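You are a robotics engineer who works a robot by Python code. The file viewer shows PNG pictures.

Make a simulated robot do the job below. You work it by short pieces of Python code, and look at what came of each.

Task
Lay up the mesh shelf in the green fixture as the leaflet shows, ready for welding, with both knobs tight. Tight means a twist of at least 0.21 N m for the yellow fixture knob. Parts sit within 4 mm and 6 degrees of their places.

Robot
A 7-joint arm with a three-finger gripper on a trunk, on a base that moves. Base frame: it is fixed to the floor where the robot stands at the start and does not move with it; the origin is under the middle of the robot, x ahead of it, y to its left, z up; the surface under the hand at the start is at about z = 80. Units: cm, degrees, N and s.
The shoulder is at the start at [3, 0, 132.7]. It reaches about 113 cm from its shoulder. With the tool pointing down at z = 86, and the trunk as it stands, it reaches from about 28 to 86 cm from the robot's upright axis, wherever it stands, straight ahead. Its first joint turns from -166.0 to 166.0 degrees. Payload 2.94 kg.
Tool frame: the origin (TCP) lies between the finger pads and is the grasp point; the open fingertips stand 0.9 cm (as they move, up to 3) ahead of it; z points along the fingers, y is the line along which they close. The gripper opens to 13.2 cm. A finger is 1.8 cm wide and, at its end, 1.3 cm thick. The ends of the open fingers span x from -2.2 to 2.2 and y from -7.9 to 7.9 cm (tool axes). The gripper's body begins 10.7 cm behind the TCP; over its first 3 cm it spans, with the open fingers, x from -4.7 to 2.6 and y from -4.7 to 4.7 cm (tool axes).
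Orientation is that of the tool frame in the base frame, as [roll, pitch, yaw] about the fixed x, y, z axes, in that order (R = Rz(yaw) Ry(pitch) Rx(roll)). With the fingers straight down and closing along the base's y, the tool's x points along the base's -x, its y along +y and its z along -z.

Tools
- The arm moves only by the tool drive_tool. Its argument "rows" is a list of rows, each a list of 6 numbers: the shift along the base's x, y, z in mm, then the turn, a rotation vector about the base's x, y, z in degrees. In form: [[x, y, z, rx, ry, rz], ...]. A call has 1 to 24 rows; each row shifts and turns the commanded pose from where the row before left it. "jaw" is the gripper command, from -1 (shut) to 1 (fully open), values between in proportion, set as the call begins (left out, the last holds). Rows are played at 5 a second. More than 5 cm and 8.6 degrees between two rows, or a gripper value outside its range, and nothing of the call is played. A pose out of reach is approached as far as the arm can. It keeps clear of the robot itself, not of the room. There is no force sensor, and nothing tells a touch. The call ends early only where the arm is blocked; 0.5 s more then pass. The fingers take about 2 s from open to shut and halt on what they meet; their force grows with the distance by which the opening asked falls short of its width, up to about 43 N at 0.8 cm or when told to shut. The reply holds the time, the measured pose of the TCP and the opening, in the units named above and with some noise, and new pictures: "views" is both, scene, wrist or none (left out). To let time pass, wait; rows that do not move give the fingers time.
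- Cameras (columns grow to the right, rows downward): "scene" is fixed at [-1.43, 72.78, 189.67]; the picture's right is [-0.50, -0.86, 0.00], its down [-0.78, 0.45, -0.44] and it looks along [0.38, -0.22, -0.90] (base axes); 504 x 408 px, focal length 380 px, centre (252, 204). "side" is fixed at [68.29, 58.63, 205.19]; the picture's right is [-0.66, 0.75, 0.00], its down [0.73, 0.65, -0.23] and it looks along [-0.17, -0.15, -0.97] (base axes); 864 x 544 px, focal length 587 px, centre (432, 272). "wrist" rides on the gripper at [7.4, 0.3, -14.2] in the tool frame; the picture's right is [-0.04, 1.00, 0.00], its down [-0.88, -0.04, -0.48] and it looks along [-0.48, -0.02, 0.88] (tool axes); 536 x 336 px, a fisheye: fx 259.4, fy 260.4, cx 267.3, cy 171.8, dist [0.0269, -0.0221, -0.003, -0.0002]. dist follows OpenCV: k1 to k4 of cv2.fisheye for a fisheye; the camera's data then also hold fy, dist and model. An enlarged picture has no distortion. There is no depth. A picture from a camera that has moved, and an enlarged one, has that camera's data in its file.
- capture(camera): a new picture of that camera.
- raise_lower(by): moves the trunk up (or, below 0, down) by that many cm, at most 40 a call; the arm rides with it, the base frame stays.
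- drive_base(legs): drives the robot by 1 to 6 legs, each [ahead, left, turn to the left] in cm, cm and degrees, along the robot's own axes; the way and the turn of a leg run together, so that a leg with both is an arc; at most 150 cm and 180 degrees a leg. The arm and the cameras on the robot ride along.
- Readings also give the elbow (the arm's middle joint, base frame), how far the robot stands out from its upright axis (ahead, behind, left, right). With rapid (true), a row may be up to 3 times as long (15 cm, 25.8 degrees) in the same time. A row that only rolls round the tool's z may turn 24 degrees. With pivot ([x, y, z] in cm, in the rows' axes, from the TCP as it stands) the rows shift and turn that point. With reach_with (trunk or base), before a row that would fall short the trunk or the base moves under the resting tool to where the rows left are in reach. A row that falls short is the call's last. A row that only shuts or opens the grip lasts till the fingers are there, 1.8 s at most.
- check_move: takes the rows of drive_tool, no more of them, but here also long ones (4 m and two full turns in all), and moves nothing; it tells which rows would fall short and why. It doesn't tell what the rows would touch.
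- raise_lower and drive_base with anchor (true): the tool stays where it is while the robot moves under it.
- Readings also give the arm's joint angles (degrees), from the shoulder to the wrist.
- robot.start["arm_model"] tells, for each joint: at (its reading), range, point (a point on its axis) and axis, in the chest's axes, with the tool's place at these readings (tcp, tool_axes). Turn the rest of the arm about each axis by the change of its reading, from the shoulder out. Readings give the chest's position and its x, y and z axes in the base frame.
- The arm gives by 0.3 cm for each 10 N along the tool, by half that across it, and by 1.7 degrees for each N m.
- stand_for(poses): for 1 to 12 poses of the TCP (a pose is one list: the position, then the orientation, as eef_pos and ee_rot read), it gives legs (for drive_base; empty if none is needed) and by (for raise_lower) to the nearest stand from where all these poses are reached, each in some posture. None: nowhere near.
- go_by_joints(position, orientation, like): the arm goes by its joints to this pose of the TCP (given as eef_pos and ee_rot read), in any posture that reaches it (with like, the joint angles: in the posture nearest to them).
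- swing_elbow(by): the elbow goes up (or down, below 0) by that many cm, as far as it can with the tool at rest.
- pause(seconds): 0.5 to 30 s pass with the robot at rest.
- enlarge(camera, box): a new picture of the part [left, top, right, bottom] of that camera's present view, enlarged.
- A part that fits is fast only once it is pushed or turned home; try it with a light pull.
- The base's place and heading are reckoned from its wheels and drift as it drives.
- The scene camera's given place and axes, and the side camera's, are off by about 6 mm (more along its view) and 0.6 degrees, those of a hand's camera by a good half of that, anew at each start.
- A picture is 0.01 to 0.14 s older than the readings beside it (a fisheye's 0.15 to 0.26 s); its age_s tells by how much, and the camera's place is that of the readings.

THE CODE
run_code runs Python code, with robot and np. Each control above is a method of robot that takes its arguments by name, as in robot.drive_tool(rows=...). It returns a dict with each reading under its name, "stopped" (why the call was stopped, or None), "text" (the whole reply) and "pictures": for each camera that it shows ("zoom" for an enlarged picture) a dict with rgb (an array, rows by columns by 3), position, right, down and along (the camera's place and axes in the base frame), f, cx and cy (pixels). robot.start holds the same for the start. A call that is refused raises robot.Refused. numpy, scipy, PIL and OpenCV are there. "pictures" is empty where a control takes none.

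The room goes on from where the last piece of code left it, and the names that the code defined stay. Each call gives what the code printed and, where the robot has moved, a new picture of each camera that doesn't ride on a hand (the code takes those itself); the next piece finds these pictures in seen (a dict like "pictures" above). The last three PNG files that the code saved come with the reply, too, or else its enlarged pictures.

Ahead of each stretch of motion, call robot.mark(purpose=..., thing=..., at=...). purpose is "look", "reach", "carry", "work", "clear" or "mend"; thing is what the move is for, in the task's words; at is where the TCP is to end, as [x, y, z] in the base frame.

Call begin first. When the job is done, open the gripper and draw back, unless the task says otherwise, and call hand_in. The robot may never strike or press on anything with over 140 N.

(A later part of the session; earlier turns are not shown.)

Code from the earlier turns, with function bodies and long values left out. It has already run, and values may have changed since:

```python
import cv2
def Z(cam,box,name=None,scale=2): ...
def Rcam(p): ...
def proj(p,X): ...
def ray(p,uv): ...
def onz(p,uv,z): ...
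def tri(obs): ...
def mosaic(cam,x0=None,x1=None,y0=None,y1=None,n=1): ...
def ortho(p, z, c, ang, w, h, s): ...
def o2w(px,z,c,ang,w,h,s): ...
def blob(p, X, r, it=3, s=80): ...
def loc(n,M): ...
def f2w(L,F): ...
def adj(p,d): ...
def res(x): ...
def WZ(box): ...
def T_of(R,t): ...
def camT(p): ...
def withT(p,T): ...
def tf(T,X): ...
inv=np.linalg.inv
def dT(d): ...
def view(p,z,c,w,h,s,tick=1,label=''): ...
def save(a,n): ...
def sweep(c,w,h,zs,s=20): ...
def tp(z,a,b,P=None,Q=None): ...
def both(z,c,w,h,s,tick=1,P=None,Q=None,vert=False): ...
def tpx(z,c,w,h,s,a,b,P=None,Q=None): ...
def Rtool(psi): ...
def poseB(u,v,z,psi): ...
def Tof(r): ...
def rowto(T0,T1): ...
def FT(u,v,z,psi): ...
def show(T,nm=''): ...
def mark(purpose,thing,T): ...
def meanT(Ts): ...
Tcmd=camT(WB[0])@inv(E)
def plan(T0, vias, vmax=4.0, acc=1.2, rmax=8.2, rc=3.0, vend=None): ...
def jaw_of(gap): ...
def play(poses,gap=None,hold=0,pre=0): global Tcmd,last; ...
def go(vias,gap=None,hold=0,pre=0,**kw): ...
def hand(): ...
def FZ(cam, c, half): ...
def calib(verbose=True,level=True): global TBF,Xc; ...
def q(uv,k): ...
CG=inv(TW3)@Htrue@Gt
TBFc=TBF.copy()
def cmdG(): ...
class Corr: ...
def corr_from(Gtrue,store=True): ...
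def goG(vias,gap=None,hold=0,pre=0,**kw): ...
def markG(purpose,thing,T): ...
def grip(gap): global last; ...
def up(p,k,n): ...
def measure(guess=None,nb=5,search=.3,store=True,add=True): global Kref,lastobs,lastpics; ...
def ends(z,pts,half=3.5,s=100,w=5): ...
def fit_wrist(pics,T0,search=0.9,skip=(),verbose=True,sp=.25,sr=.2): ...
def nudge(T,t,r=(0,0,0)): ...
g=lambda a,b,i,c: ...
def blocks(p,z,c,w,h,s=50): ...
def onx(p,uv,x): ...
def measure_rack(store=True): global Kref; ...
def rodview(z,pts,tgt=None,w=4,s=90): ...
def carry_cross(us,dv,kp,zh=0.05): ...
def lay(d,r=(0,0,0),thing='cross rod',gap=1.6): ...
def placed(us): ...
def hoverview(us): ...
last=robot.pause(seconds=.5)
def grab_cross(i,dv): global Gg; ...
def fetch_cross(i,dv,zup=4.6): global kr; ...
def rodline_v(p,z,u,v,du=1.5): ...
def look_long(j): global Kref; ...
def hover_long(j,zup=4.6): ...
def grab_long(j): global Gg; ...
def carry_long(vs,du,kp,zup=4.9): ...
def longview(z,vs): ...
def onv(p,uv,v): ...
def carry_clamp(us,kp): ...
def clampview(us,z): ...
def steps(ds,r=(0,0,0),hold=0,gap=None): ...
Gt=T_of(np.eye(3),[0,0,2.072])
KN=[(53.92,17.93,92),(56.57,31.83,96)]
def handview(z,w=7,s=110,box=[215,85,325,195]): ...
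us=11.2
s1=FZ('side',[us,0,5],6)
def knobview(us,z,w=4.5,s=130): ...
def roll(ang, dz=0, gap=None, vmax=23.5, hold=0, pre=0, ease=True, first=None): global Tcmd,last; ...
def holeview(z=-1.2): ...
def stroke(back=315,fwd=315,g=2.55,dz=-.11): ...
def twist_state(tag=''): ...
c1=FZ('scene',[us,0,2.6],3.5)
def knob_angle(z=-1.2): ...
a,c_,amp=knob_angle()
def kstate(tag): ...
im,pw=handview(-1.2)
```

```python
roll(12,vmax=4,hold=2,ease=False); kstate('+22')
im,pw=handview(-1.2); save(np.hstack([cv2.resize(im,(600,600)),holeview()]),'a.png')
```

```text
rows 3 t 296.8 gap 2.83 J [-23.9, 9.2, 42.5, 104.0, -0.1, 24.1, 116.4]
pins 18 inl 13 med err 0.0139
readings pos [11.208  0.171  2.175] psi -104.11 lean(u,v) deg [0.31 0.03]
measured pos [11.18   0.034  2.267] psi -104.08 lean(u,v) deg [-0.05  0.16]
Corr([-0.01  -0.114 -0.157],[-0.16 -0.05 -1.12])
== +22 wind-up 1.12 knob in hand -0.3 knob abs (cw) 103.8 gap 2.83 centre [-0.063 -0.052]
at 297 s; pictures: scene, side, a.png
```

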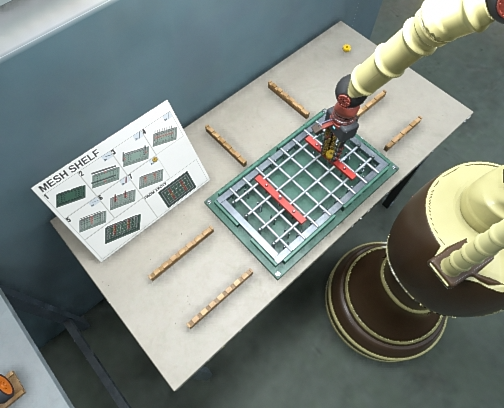

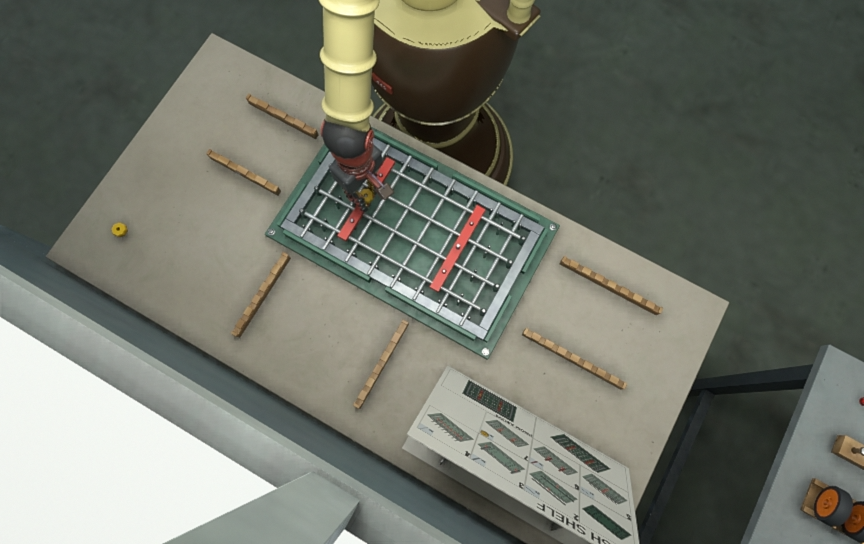

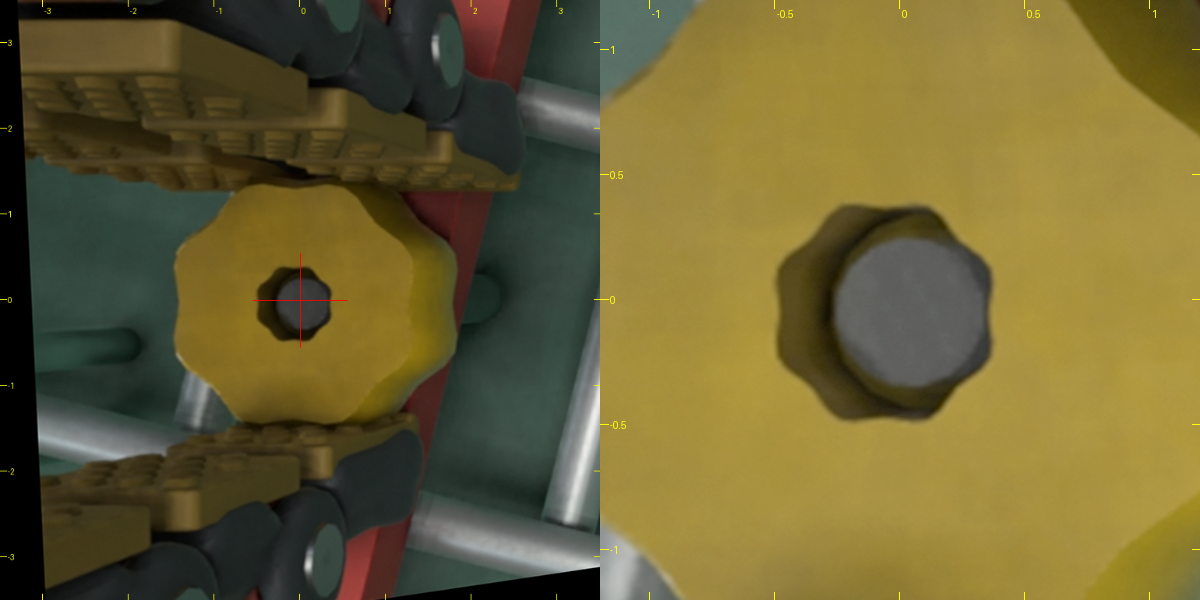

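```python
steps([[0,0,.15],[0,0,.3]],hold=1); kstate('pull'); h0=holeview()
markG('clear','yellow fixture knob',nudge(cmdG(),[0,0,3]))
grip(4.2); kstate('released'); h1=holeview(-.9)
save(np.hstack([h0,h1]),'a.png'); save(knobview(us,3.52),'b.png')
```

```text
t 297.5 gap 2.83
pins 18 inl 15 med err 0.017
readings pos [11.196 -0.116  2.216] psi -104.30 lean(u,v) deg [-0.26  0.03]
measured pos [11.192  0.044  2.261] psi -104.56 lean(u,v) deg [-0.14  0.17]
Corr([-0.022 -0.124  0.149],[-0.18 -0.14 -0.64])
== pull wind-up 0.64 knob in hand -0.3 knob abs (cw) 104.2 gap 2.83 centre [-0.064 -0.052]
grip t 298.7 gap 4.14 None
pins 18 inl 13 med err 0.015
readings pos [11.262  0.025  2.607] psi -105.14 lean(u,v) deg [0.12 0.08]
measured pos [11.218 -0.163  2.664] psi -105.12 lean(u,v) deg [-0.04  0.19]
Corr([-0.048  0.083 -0.254],[-0.19 -0.04 -0.08])
== released wind-up 0.08 knob in hand -0.7 knob abs (cw) 104.4 gap 4.14 centre [0.202 0.139]
at 299 s; pictures: scene, side, a.png, b.png
```

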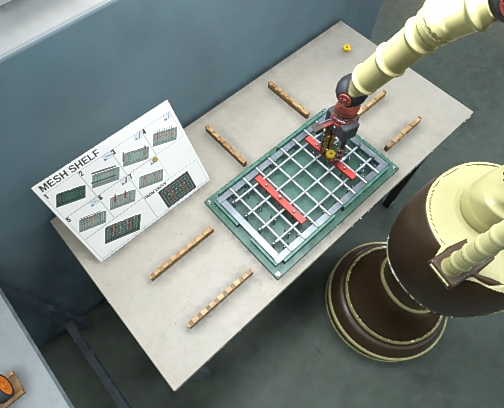

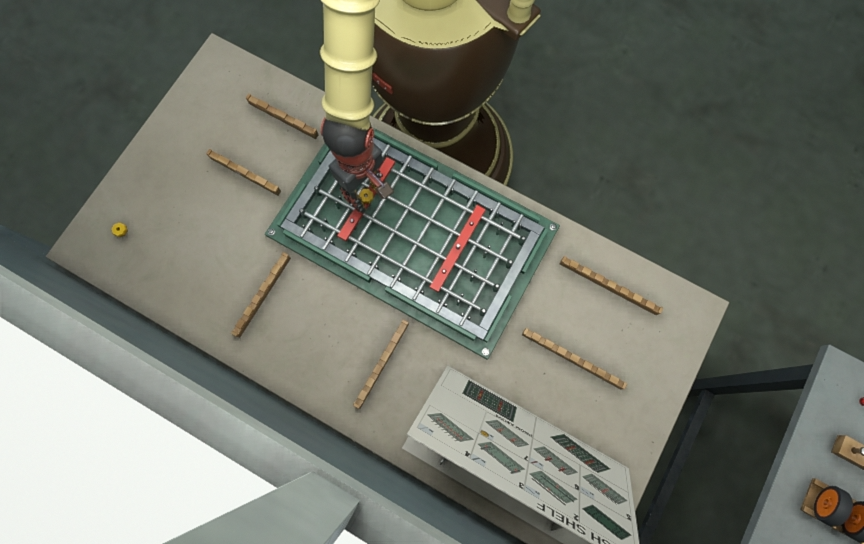

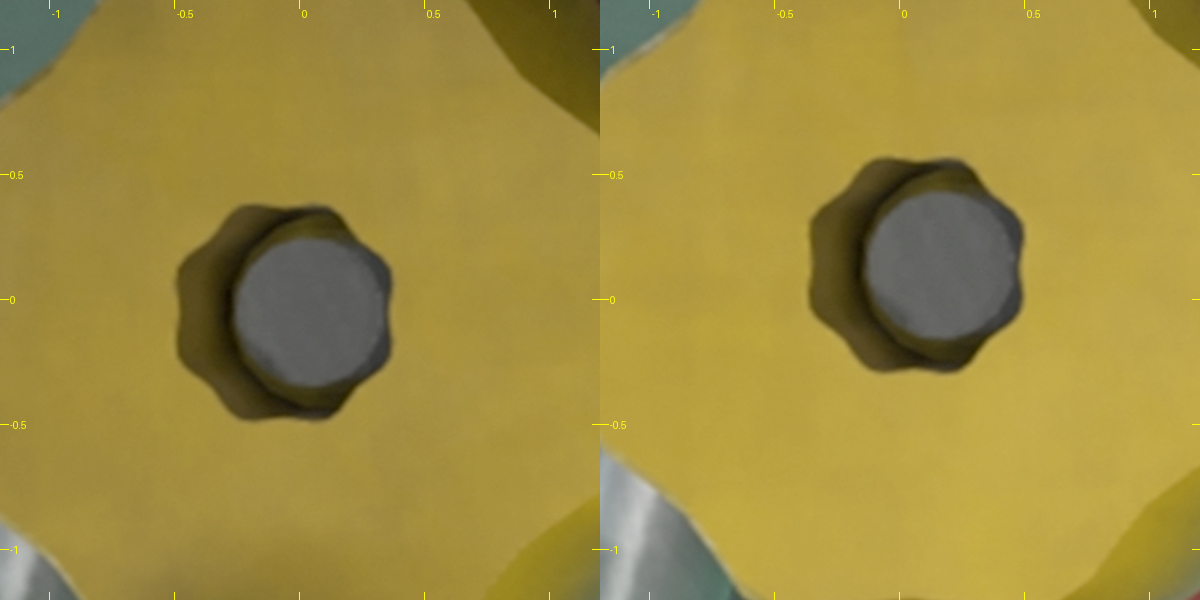

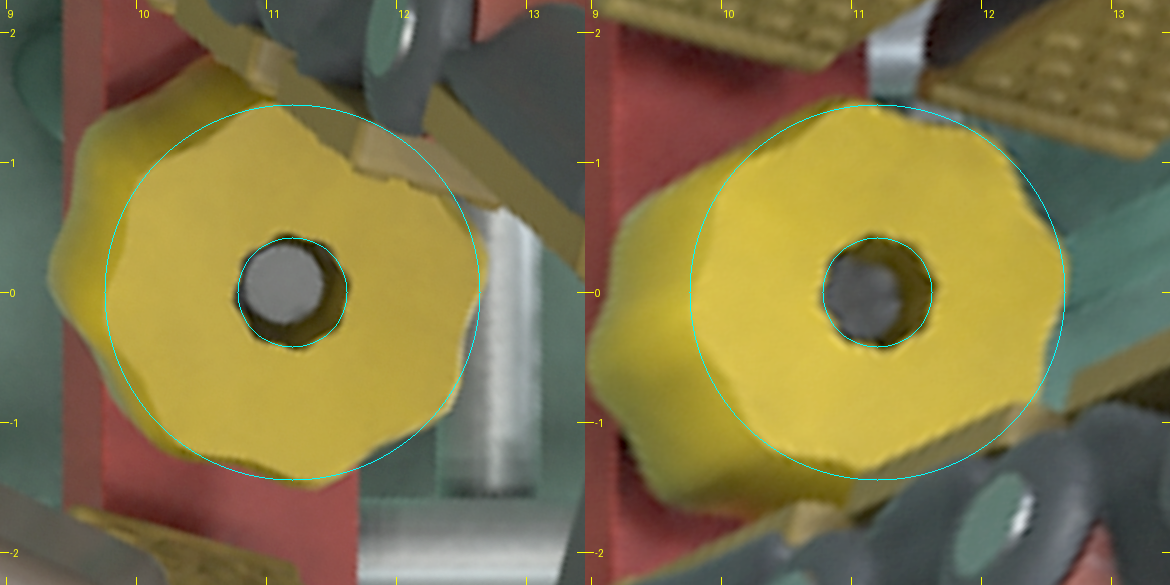

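```python
markG('work','yellow fixture knob',cmdG())
grip(2.2); kstate('gripped')
roll(20,vmax=5,hold=5,ease=False); kstate('+42 settled')
markG('clear','yellow fixture knob',nudge(cmdG(),[0,0,3]))
grip(4.2); kstate('released'); save(holeview(-.9),'a.png')
```

```text
grip t 300.2 gap 2.9 None
pins 17 inl 15 med err 0.0165
readings pos [10.994 -0.192  2.735] psi -105.03 lean(u,v) deg [-0.25  0.28]
measured pos [11.226  0.034  2.624] psi -105.10 lean(u,v) deg [-0.2  0.2]
Corr([-0.056 -0.114 -0.214],[-0.2 -0.2 -0.1])
== gripped wind-up 0.10 knob in hand -0.9 knob abs (cw) 104.2 gap 2.9 centre [ 0.141 -0.048]
rows 4 t 302.1 gap 2.9 J [-23.9, 8.7, 42.4, 104.2, -0.2, 24.3, 136.4]
pins 21 inl 18 med err 0.0137
readings pos [11.374  0.097  2.462] psi -124.41 lean(u,v) deg [-0.17  0.37]
measured pos [11.225  0.042  2.633] psi -124.30 lean(u,v) deg [0.01 0.14]
Corr([-0.055 -0.122 -0.223],[-0.14  0.01 -0.9 ])
== +42 settled wind-up 0.90 knob in hand -1.1 knob abs (cw) 123.2 gap 2.9 centre [ 0.137 -0.045]
grip t 303.1 gap 4.19 None
pins 21 inl 18 med err 0.0107
readings pos [11.249  0.085  2.784] psi -124.78 lean(u,v) deg [0.06 0.06]
measured pos [11.241 -0.144  2.549] psi -124.79 lean(u,v) deg [ 0.12 -0.02]
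Corr([-0.071  0.064 -0.139],[ 0.02  0.12 -0.41])
== released wind-up 0.41 knob in hand 22.3 knob abs (cw) 147.1 gap 4.19 centre [ 0.003 -0.003]
at 303 s; pictures: scene, side, a.png
```

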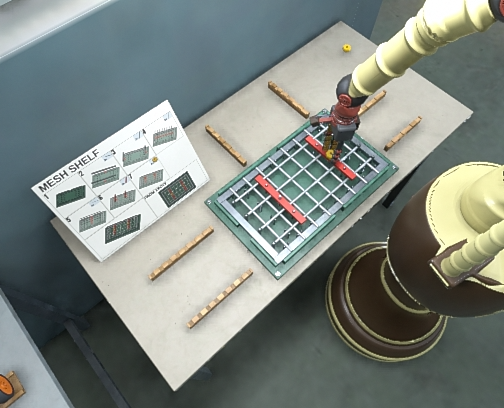

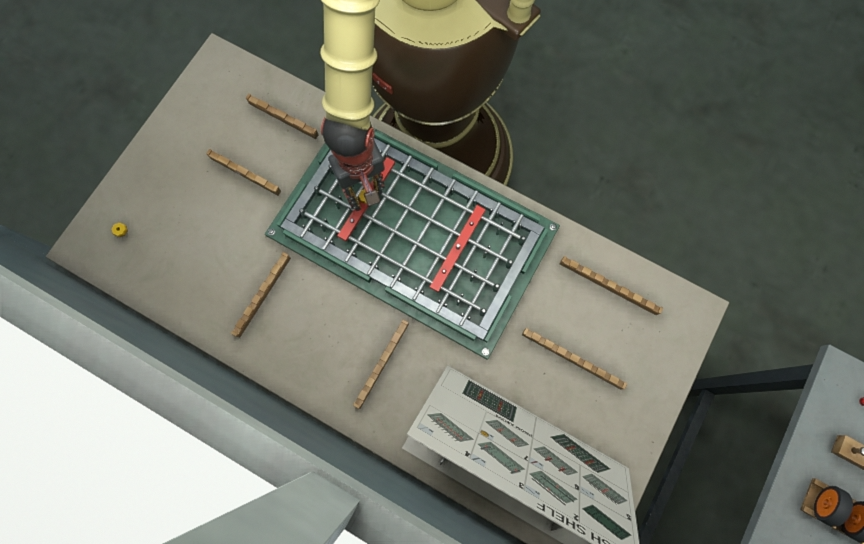

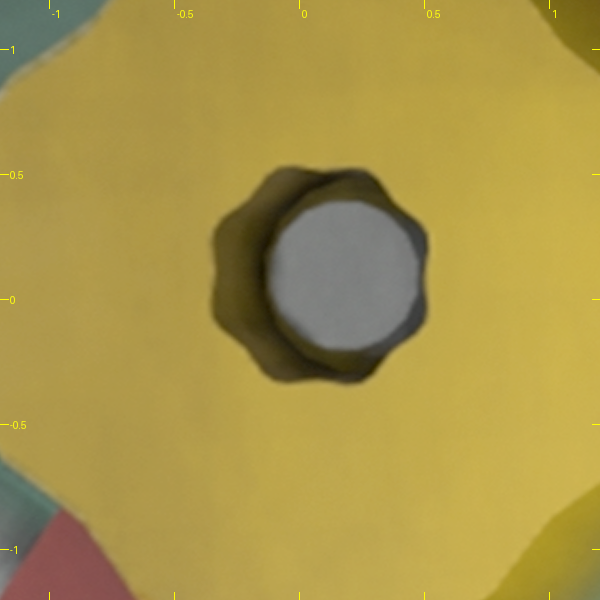

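```python
kk=Corr([-.12,.14,.05],[0,0,0])
u2,v2,ps2=KN[1]
markG('reach','second yellow fixture knob',kk(FT(u2,v2,-4.05,ps2)))
c=cmdG()
vias=[nudge(c,[0,0,5.6-c[2,3]]),kk(FT((u2+11.2)/2,v2/2,5.6,(ps2-125)/2)),kk(FT(u2,v2,5.6,ps2)),kk(FT(u2,v2,-2.0,ps2))]
ps=plan(Tcmd,[TBFc@v@inv(Gt) for v in vias],vmax=4.5,acc=1.3,vend=.7,rc=[1.5,3,5],rmax=17); print(len(ps))
r=robot.check_move(rows=[rowto(a,b) for a,b in zip([Tcmd]+ps[:-1],ps)][:24]); print(r['text']); assert 'every row' in r['text']
r=play(ps,hold=2); print(r['time'],r['joint angles'])
im,pw=handview(.8); save(im,'a.png')
c1=FZ('scene',[u2,v2,-1],6); s1=FZ('side',[u2,v2,-1],7); up(c1,2,'b.png'); up(s1,1.3,'c.png')
```

```text
20
every row is in reach
Traceback (most recent call last):
  File "code100", line 9, in <module>
    r=play(ps,hold=2); print(r['time'],r['joint angles'])
  File "code19", line 49, in play
    r=robot.drive_tool(rows=rows,**kw); last=r; LOG.append(r['text'])
Refused: row 3 steps farther than a row can; nothing moved
at 303 s; pictures: scene, side
```

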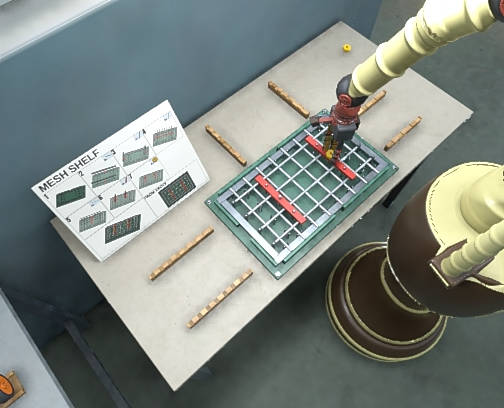

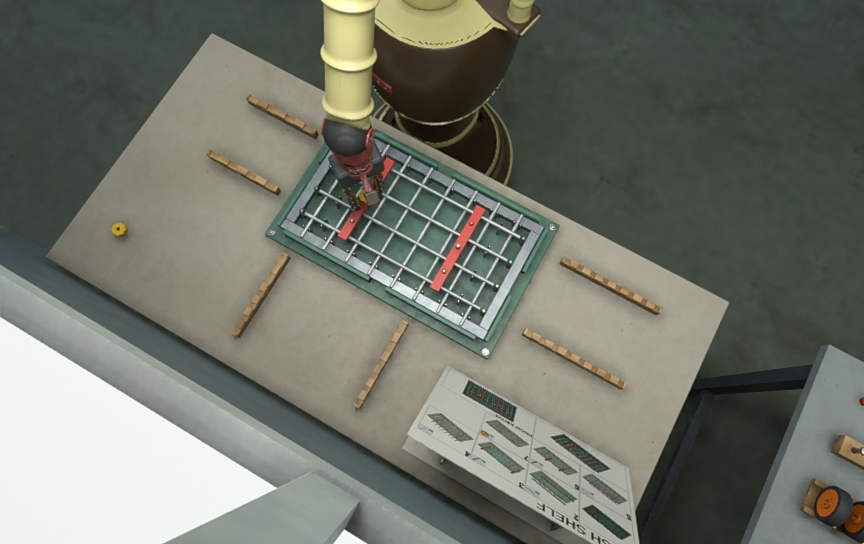

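```python
ps2=51
markG('reach','second yellow fixture knob',kk(FT(u2,v2,-4.05,ps2)))
c=cmdG()
vias=[nudge(c,[0,0,5.6-c[2,3]],[0,0,10]),kk(FT(u2,v2,5.6,ps2-20)),kk(FT(u2,v2,-2.0,ps2))]
ps=plan(Tcmd,[TBFc@v@inv(Gt) for v in vias],vmax=4.0,acc=1.8,vend=.9,rc=[1.5,5],rmax=8.5); print(len(ps))
rows=np.array([rowto(a,b) for a,b in zip([Tcmd]+ps[:-1],ps)]); print(np.abs(rows[:,5]).max(),np.linalg.norm(rows[:,:3],axis=1).max())
```

```text
24
8.366571701500432 31.74666254480332
at 303 s; pictures: none, as the robot has not moved
```

```python
r=play(ps); print(r['time'],r['joint angles']); last=robot.pause(seconds=.5)
im,pw=handview(.8); save(im,'a.png')
c1=FZ('scene',[u2,v2,-1],6); s1=FZ('side',[u2,v2,-1],7); up(c1,2,'b.png'); up(s1,1.3,'c.png')
```

```text
309.2 [13.4, 72.7, 8.9, 32.1, 0.1, 66.1, -76.6]
at 310 s; pictures: scene, side, a.png, b.png, c.png
```

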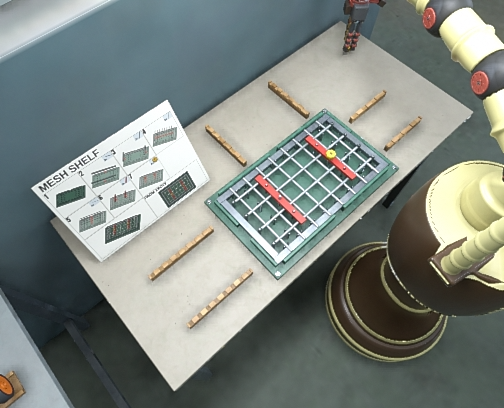

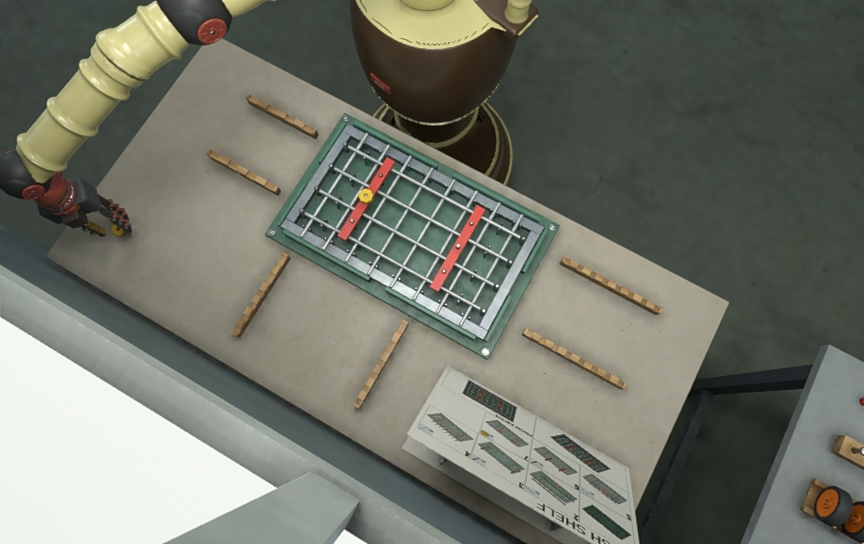

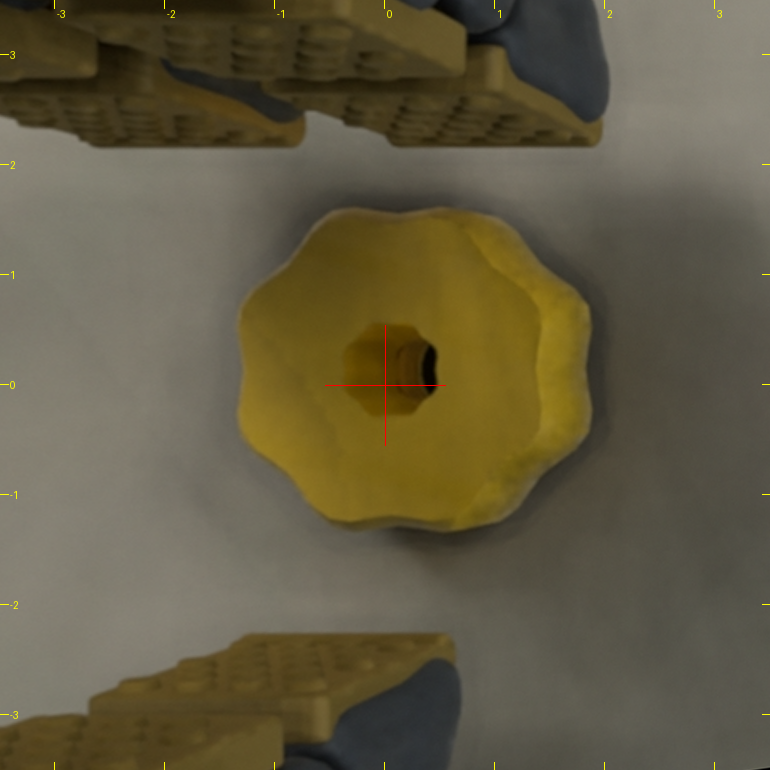

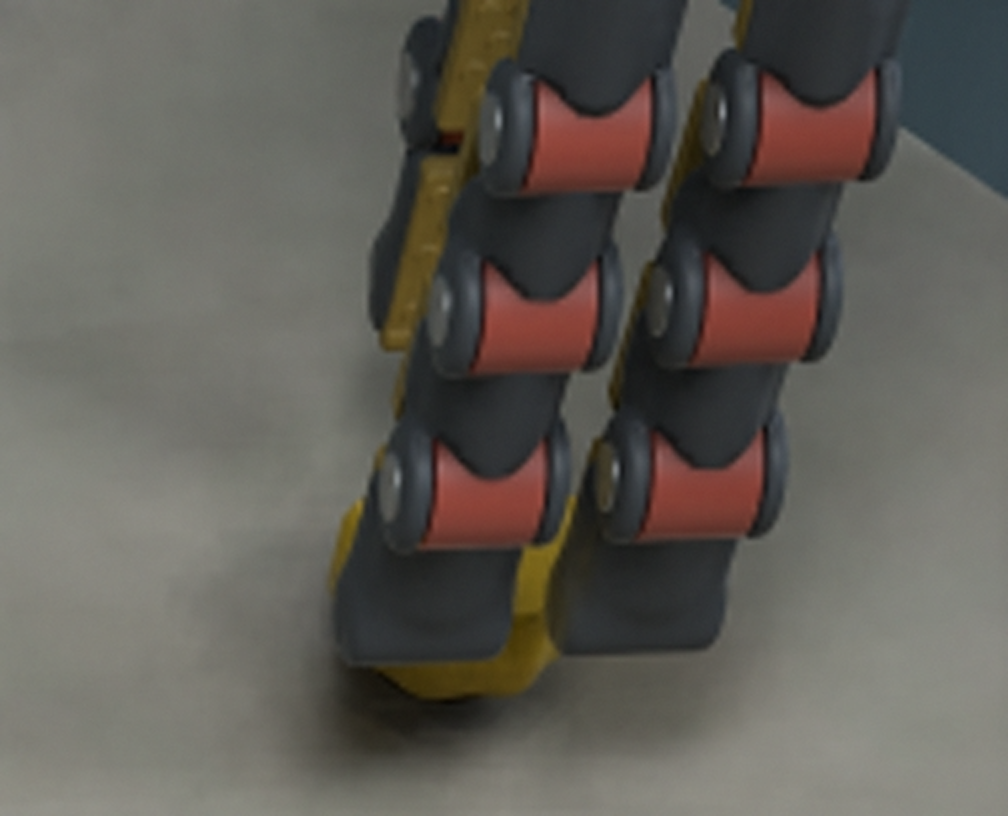

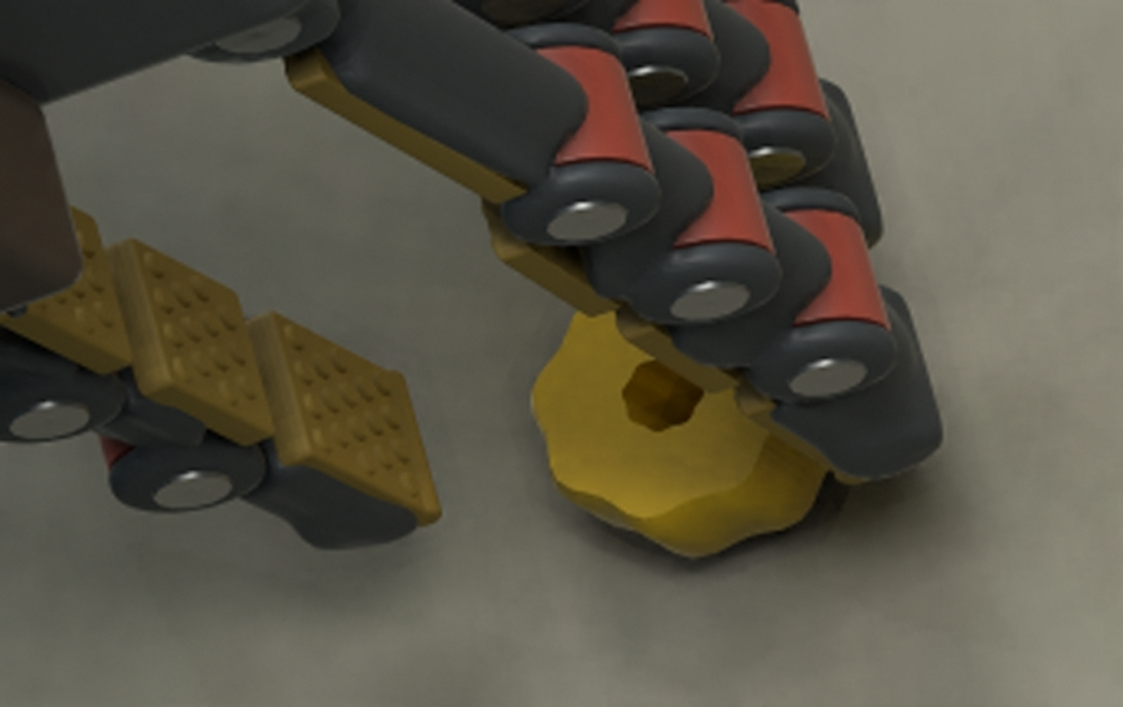

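```python
import inspect
print(np.round(cmdG(),3))
im,p=handview(.8)
save(im,'hv.png')
```

```text
[[ 0.777 -0.629  0.    56.45 ]
 [-0.629 -0.777 -0.    31.97 ]
 [ 0.     0.    -1.    -1.95 ]
 [ 0.     0.     0.     1.   ]]
at 310 s; pictures: hv.png
```

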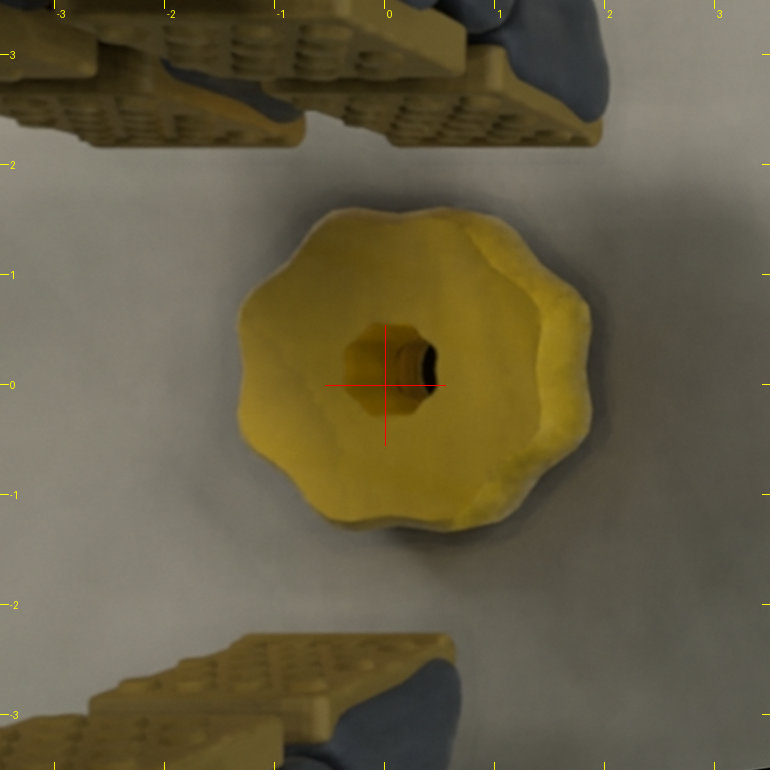

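```python
d=Rtool(51)@np.array([0.04,0.18,0]); print(d)
T=nudge(cmdG(),[d[0],d[1],-2.0])
markG('reach','second yellow knob',T)
goG([T],vmax=1.2,acc=.6,vend=.5)
im0,p=handview(-1.2); save(im0,'hv0.png')
```

```text
[-0.082 -0.165  0.   ]
rows 4 t 311.0 gap 4.19 J [13.3, 73.8, 9.4, 31.9, 0.1, 64.8, -76.6]
at 311 s; pictures: scene, side, hv0.png
```

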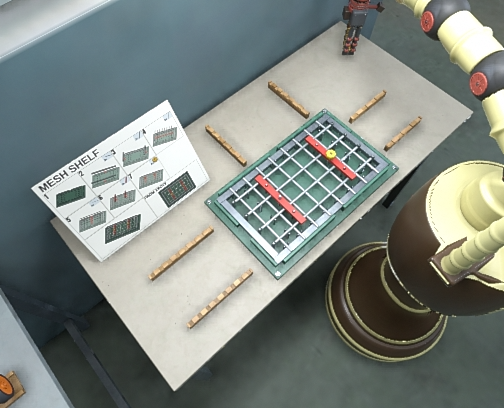

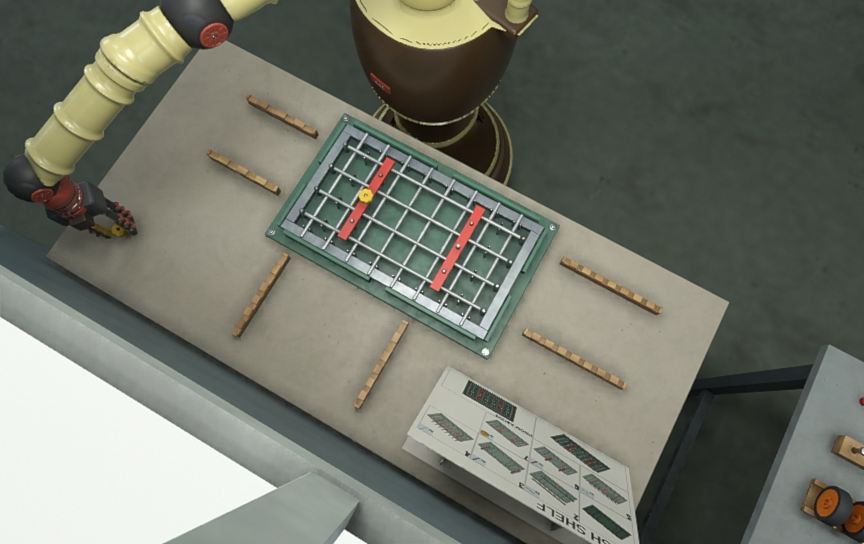

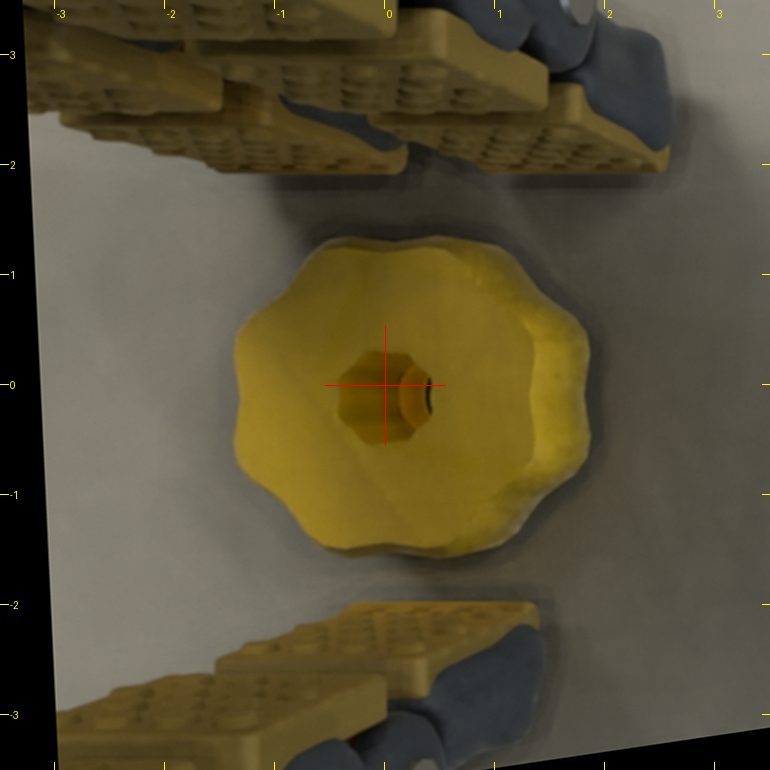

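```python
grip(0)
im0,p=handview(-1.2); save(im0,'hv0.png'); print(knob_angle())
# plan carry
us=-11.2
kc=Corr([.02,-.04,-.13])
G0=cmdG()
v1=kk(FT(56.57,31.83,6.5,psi=66))
v2=kc(FT(us,0,7.0,psi=190))
v3=kc(FT(us,0,4.5,psi=196))
ps=plan(Tcmd,[TBFc@v@inv(Gt) for v in [v1,v2,v3]],vmax=4.5,acc=1.8,vend=.9,rmax=8.4,rc=[5,2.5])
print(len(ps))
for P in ps:
    G=inv(TBFc)@P@Gt; print(np.round(G[:3,3],2), round(np.degrees(np.arctan2(-G[1,1],-G[0,1])),1))
```

```text
grip t 312.1 gap 2.85 None
(np.float64(-3.4791332303505627), (np.float64(0.09381467817719771), np.float64(-0.04361139511744318)), np.float64(0.005830631666828418))
23
[56.38 31.82 -2.71] 52.8
[56.4  31.87  0.29] 57.1
[55.82 31.65  4.55] 64.3
[52.85 30.27  6.51] 72.5
[48.86 28.38  6.59] 79.9
[44.87 26.49  6.6 ] 87.2
[40.87 24.6   6.62] 94.6
[36.88 22.71  6.64] 101.9
[32.88 20.82  6.66] 109.2
[28.89 18.93  6.68] 116.5
[24.89 17.03  6.7 ] 123.9
[20.9  15.14  6.72] 131.2
[16.91 13.25  6.74] 138.5
[12.91 11.36  6.76] 145.8
[8.92 9.47 6.77] 153.2
[4.92 7.58 6.79] 160.5
[0.93 5.69 6.81] 167.8
[-3.07  3.8   6.83] 175.1
[-6.82  2.02  6.85] -178.0
[-9.73  0.65  6.76] -172.4
[-10.9    0.09   5.81] -168.0
[-11.16  -0.03   4.83] -165.2
[-11.18  -0.04   4.37] -164.0
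at 312 s; pictures: scene, side, hv0.png
```

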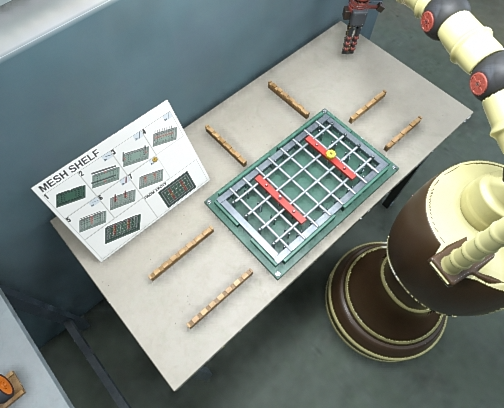

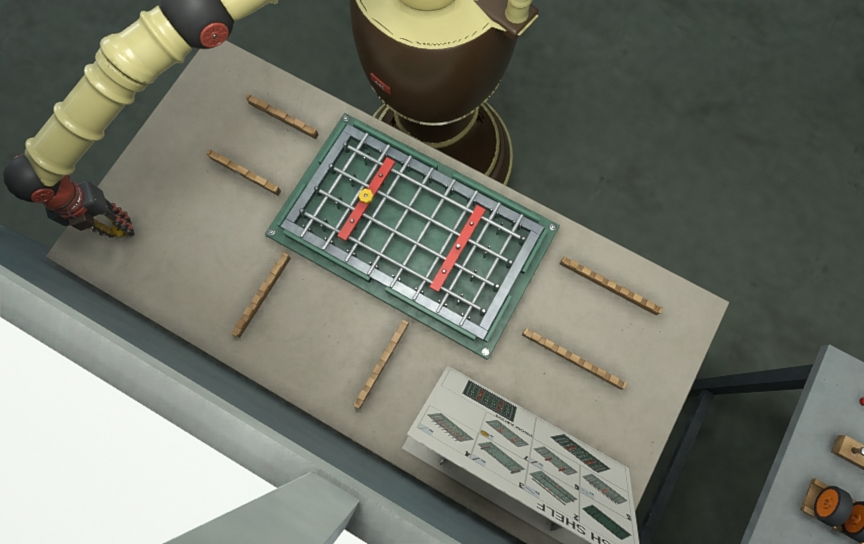

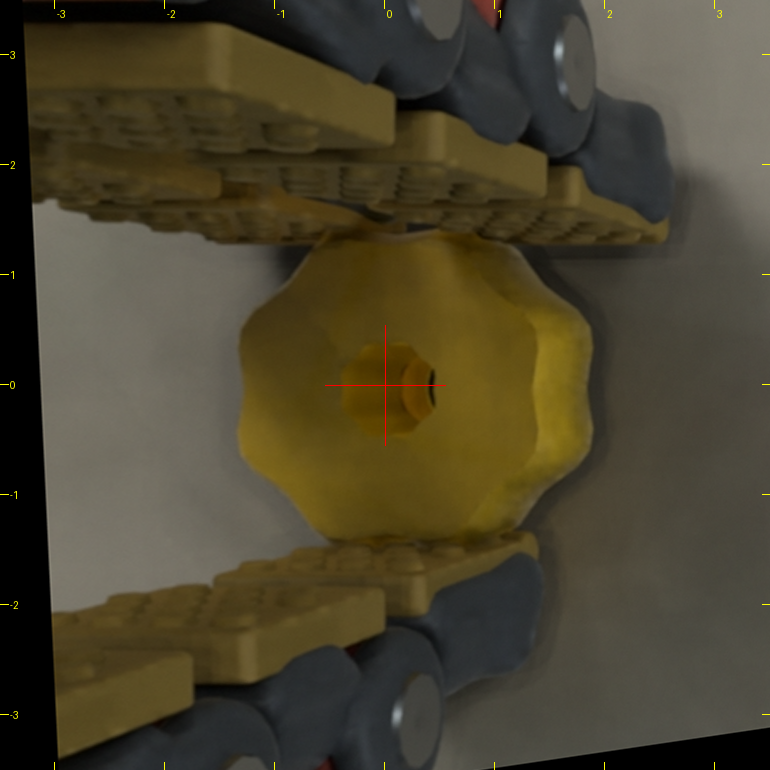

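```python
rows=[rowto(a,b) for a,b in zip([Tcmd]+ps[:-1],ps)]
print(np.round(rows,1))
r=robot.check_move(rows=rows); print(r['text'])
print(robot.start['arm_model'])
```

```text
[[  0.2  -0.1  12.4  -0.   -0.    1.8]
 [  0.5  -0.1  30.   -0.   -0.    4.3]
 [ -3.4   5.2  42.6  -0.   -0.    7.2]
 [-19.7  26.1  19.6  -0.   -0.    8.2]
 [-26.8  35.1   0.8  -0.   -0.    7.4]
 [-26.9  35.1   0.2  -0.   -0.    7.3]
 [-26.9  35.1   0.2  -0.   -0.    7.3]
 [-26.9  35.1   0.2  -0.   -0.    7.3]
 [-26.9  35.1   0.2  -0.   -0.    7.3]
 [-26.9  35.1   0.2  -0.   -0.    7.3]
 [-26.9  35.1   0.2  -0.   -0.    7.3]
 [-26.9  35.1   0.2  -0.   -0.    7.3]
 [-26.9  35.1   0.2  -0.   -0.    7.3]
 [-26.9  35.1   0.2  -0.   -0.    7.3]
 [-26.9  35.1   0.2  -0.   -0.    7.3]
 [-26.9  35.1   0.2  -0.   -0.    7.3]
 [-26.9  35.1   0.2  -0.   -0.    7.3]
 [-26.9  35.1   0.2  -0.   -0.    7.3]
 [-25.2  33.    0.2  -0.   -0.    6.9]
 [-19.6  25.6  -0.9  -0.   -0.    5.6]
 [ -7.9  10.3  -9.5  -0.   -0.    4.5]
 [ -1.7   2.2  -9.7  -0.   -0.    2.8]
 [ -0.1   0.2  -4.6  -0.   -0.    1.2]]
every row is in reach
{'at': [6.98, 15.64, 26.4, 104.36, 0.04, 33.4, -7.01], 'range': [[-164.0, 164.0], [-84.0, 118.0], [-26.0, 95.0], [2.0, 147.0], [-164.0, 164.0], [-115.0, 115.0], [-172.0, 172.0]], 'point': [[2.49, -0.06, -17.68], [2.41, -0.07, 0.12], [8.3, -0.81, 21.68], [26.16, -3.01, 35.58], [36.89, -4.32, 26.92], [52.41, -6.19, 3.6], [52.47, -6.19, -3.4]], 'axis': [[0.0045, 0.0005, -1.0], [0.1215, 0.9926, 0.001], [0.1215, 0.9926, 0.001], [0.1215, 0.9926, 0.001], [0.5529, -0.0668, -0.8306], [0.1221, 0.9925, 0.0014], [0.0079, 0.0004, -1.0]], 'slides': [False, False, False, False, False, False, False], 'tcp': [52.62, -6.18, -23.19], 'tool_axes': [[-1.0, 0.0, -0.0079], [0.0, 1.0, 0.0004], [0.0079, 0.0004, -1.0]]}
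at 312 s; pictures: scene, side
```

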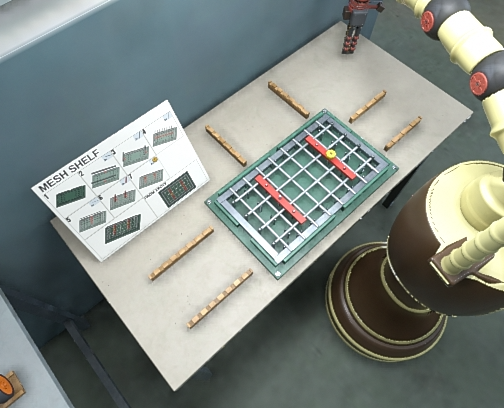

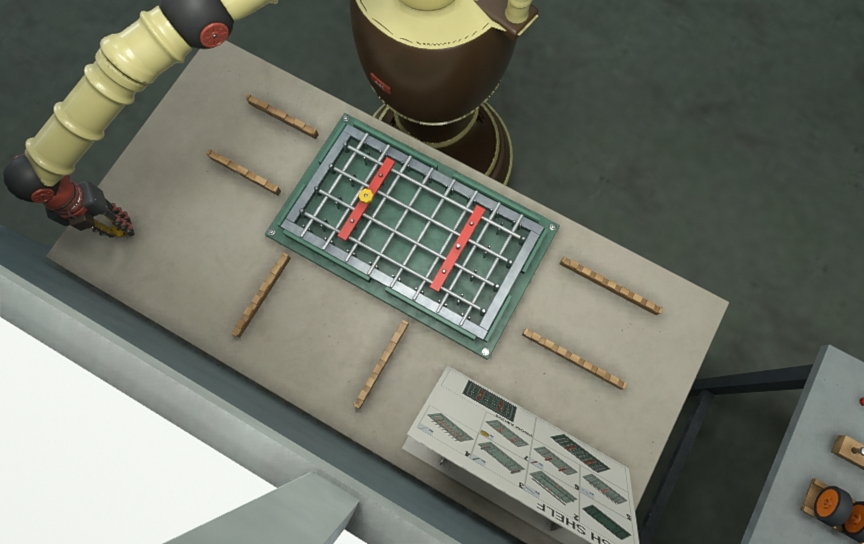

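```python
markG('carry','second yellow knob to the left stud',v3)
r=play(ps,hold=1); print(r['time'],r['finger_gap'],r['joint angles'])
robot.capture(camera='wrist')
TW,k=measure(add=False)
save(knobview(us,5.6),'kv.png')
im,p=handview(-1.2); save(im,'hv.png')
```

```text
317.9 2.85 [-47.6, 17.2, 37.2, 91.8, 0.0, 33.7, -160.5]
pins 24 inl 17 med err 0.0178
readings pos [-10.956  -0.057   4.516] psi -163.85 lean(u,v) deg [ 0.12 -0.25]
measured pos [-11.235  -0.012   4.565] psi -163.92 lean(u,v) deg [ 0.07 -0.14]
Corr([ 0.055 -0.028 -0.195],[ 0.14  0.07 -0.08])
at 318 s; pictures: scene, side, kv.png, hv.png
```

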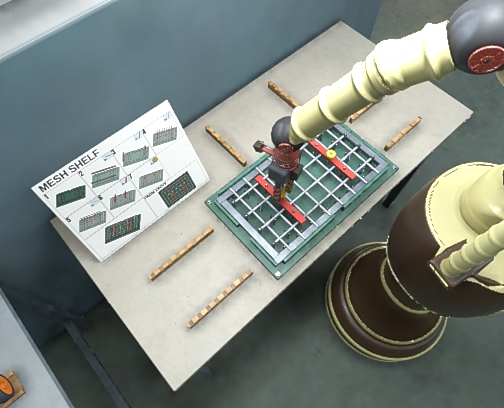

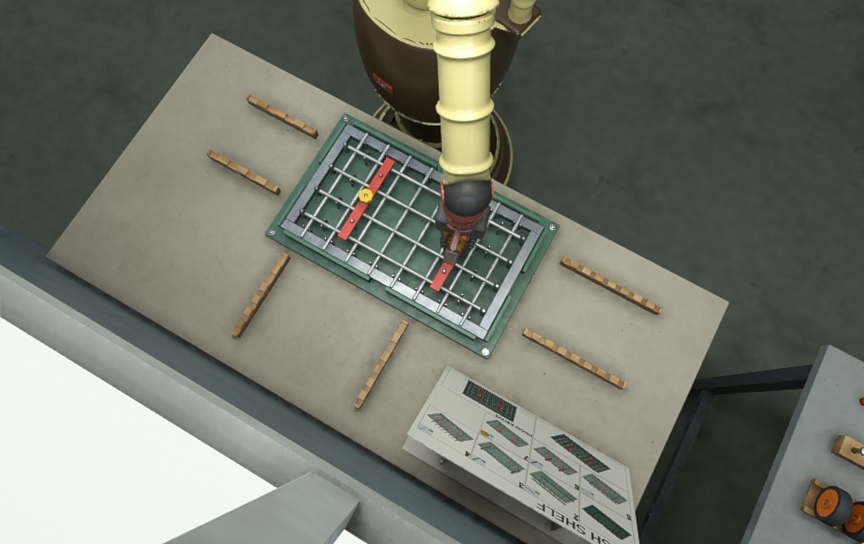

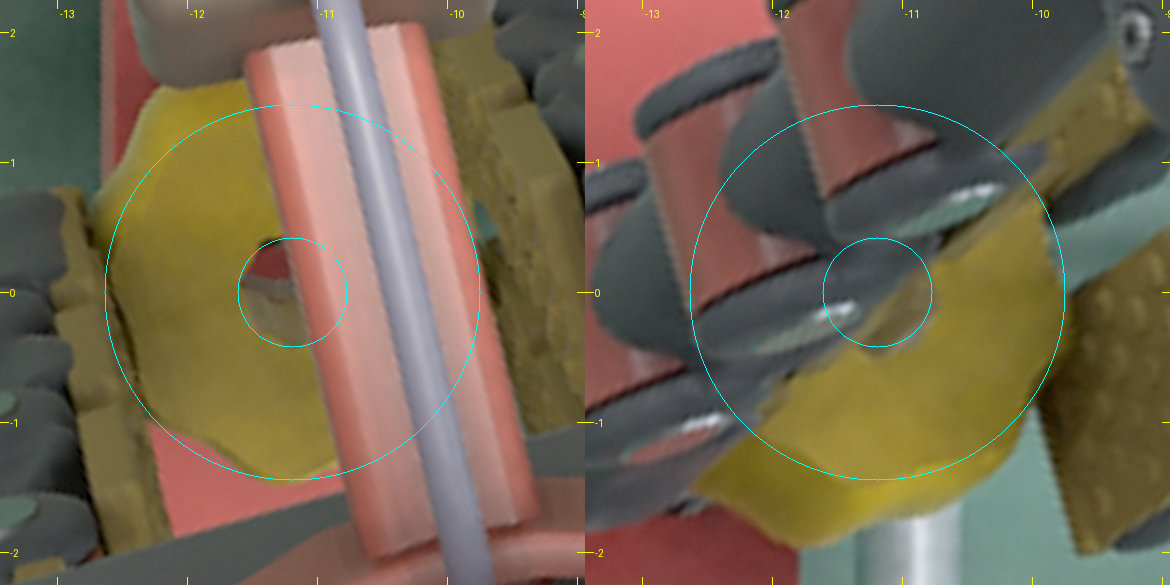

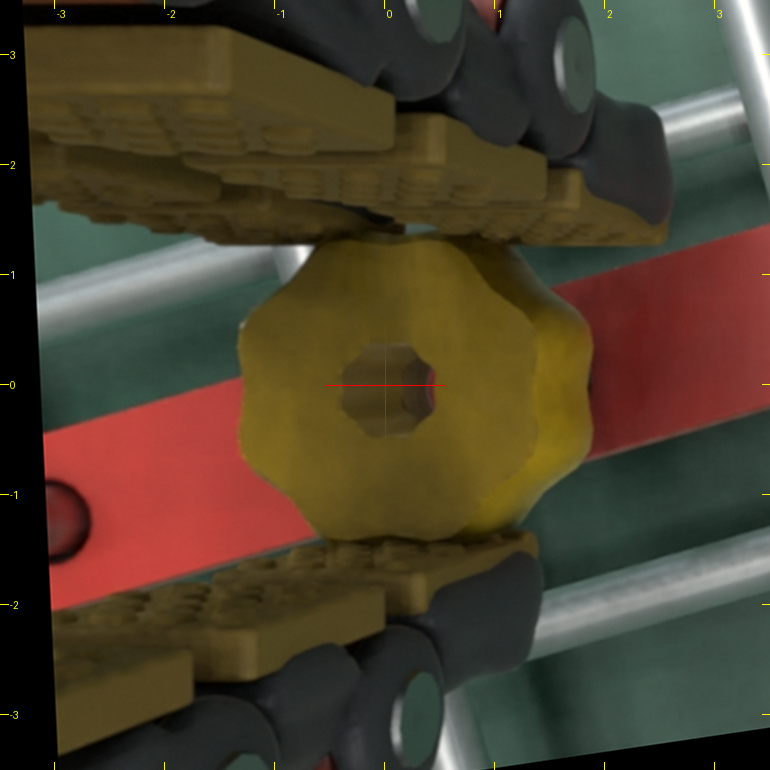

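```python
T=nudge(cmdG(),[.03,0,-1.55])
markG('carry','second yellow knob onto the left stud',T)
steps([[.03,0,-.25],[.03,0,-.55],[.03,0,-.85],[.03,0,-1.15],[.03,0,-1.4],[.03,0,-1.55]],hold=2)
TW,k=measure(add=False)
save(knobview(us,4.05),'kv.png')
h=holeview(); save(h,'h.png'); H2=[h]
```

```text
t 319.5 gap 2.85
pins 23 inl 18 med err 0.0221
readings pos [-11.3    -0.148   3.124] psi -163.96 lean(u,v) deg [-0.16 -0.1 ]
measured pos [-11.161   0.087   3.121] psi -163.94 lean(u,v) deg [-0.24 -0.04]
Corr([ 0.011 -0.127 -0.301],[ 0.04 -0.24 -0.06])
at 320 s; pictures: scene, side, kv.png, h.png
```

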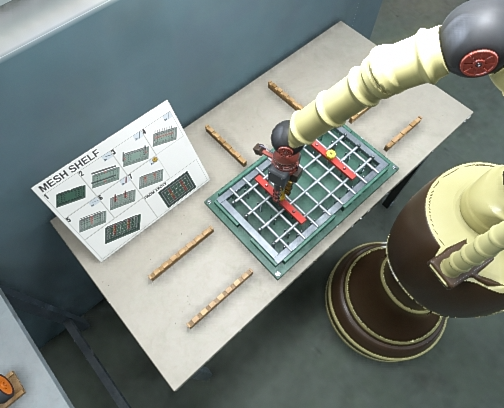

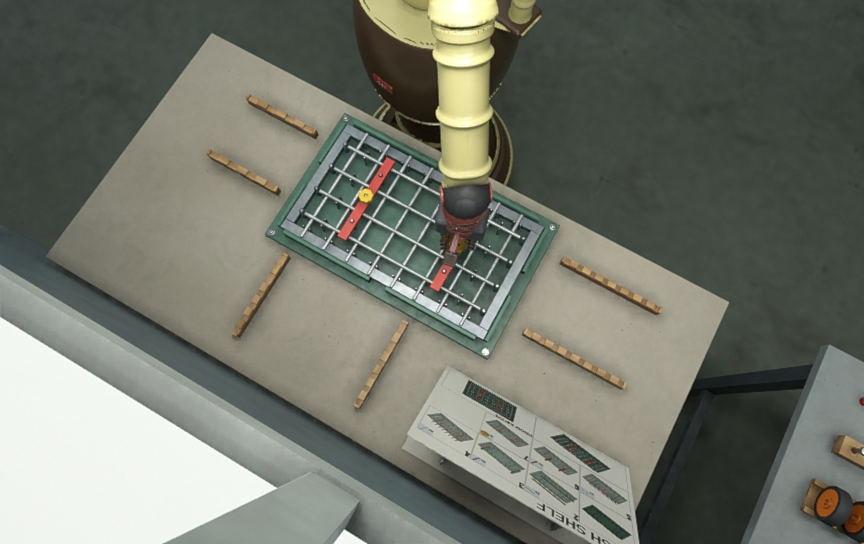

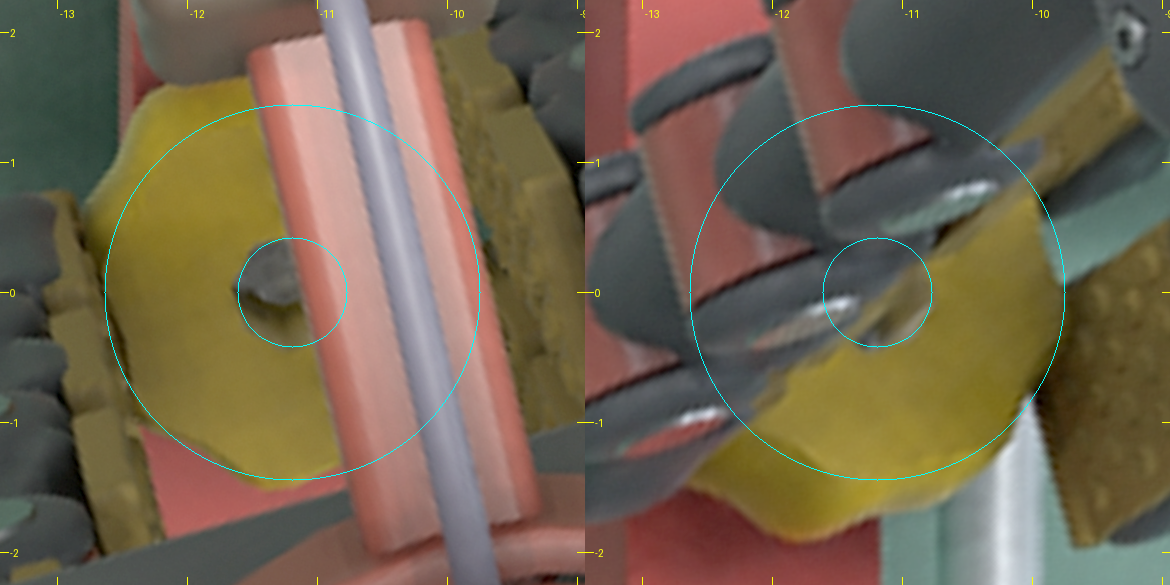

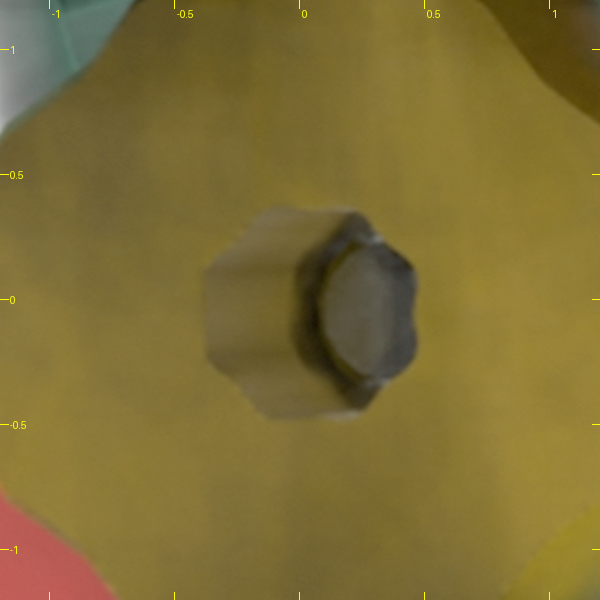

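```python
markG('work','screw the second yellow knob down',nudge(cmdG(),[0,0,-.5]))
roll(315,dz=-.17,hold=2)
kstate('315')
h=holeview(); H2.append(h); save(np.hstack(H2[-2:]),'h.png')
save(knobview(us,3.95),'kv.png')
```

```text
rows 15 t 323.0 gap 2.85 J [-47.5, 18.5, 37.8, 91.1, 0.7, 32.3, 153.8]
pins 25 inl 20 med err 0.0094
readings pos [-11.369   0.05    3.03 ] psi -118.79 lean(u,v) deg [-0.33 -0.02]
measured pos [-11.243   0.076   3.004] psi -118.53 lean(u,v) deg [-0.19 -0.26]
Corr([ 0.093 -0.116 -0.354],[ 0.26 -0.19 -0.47])
== 315 wind-up 0.47 knob in hand 0.0 knob abs (cw) 118.6 gap 2.85 centre [ 0.046 -0.054]
at 323 s; pictures: scene, side, h.png, kv.png
```

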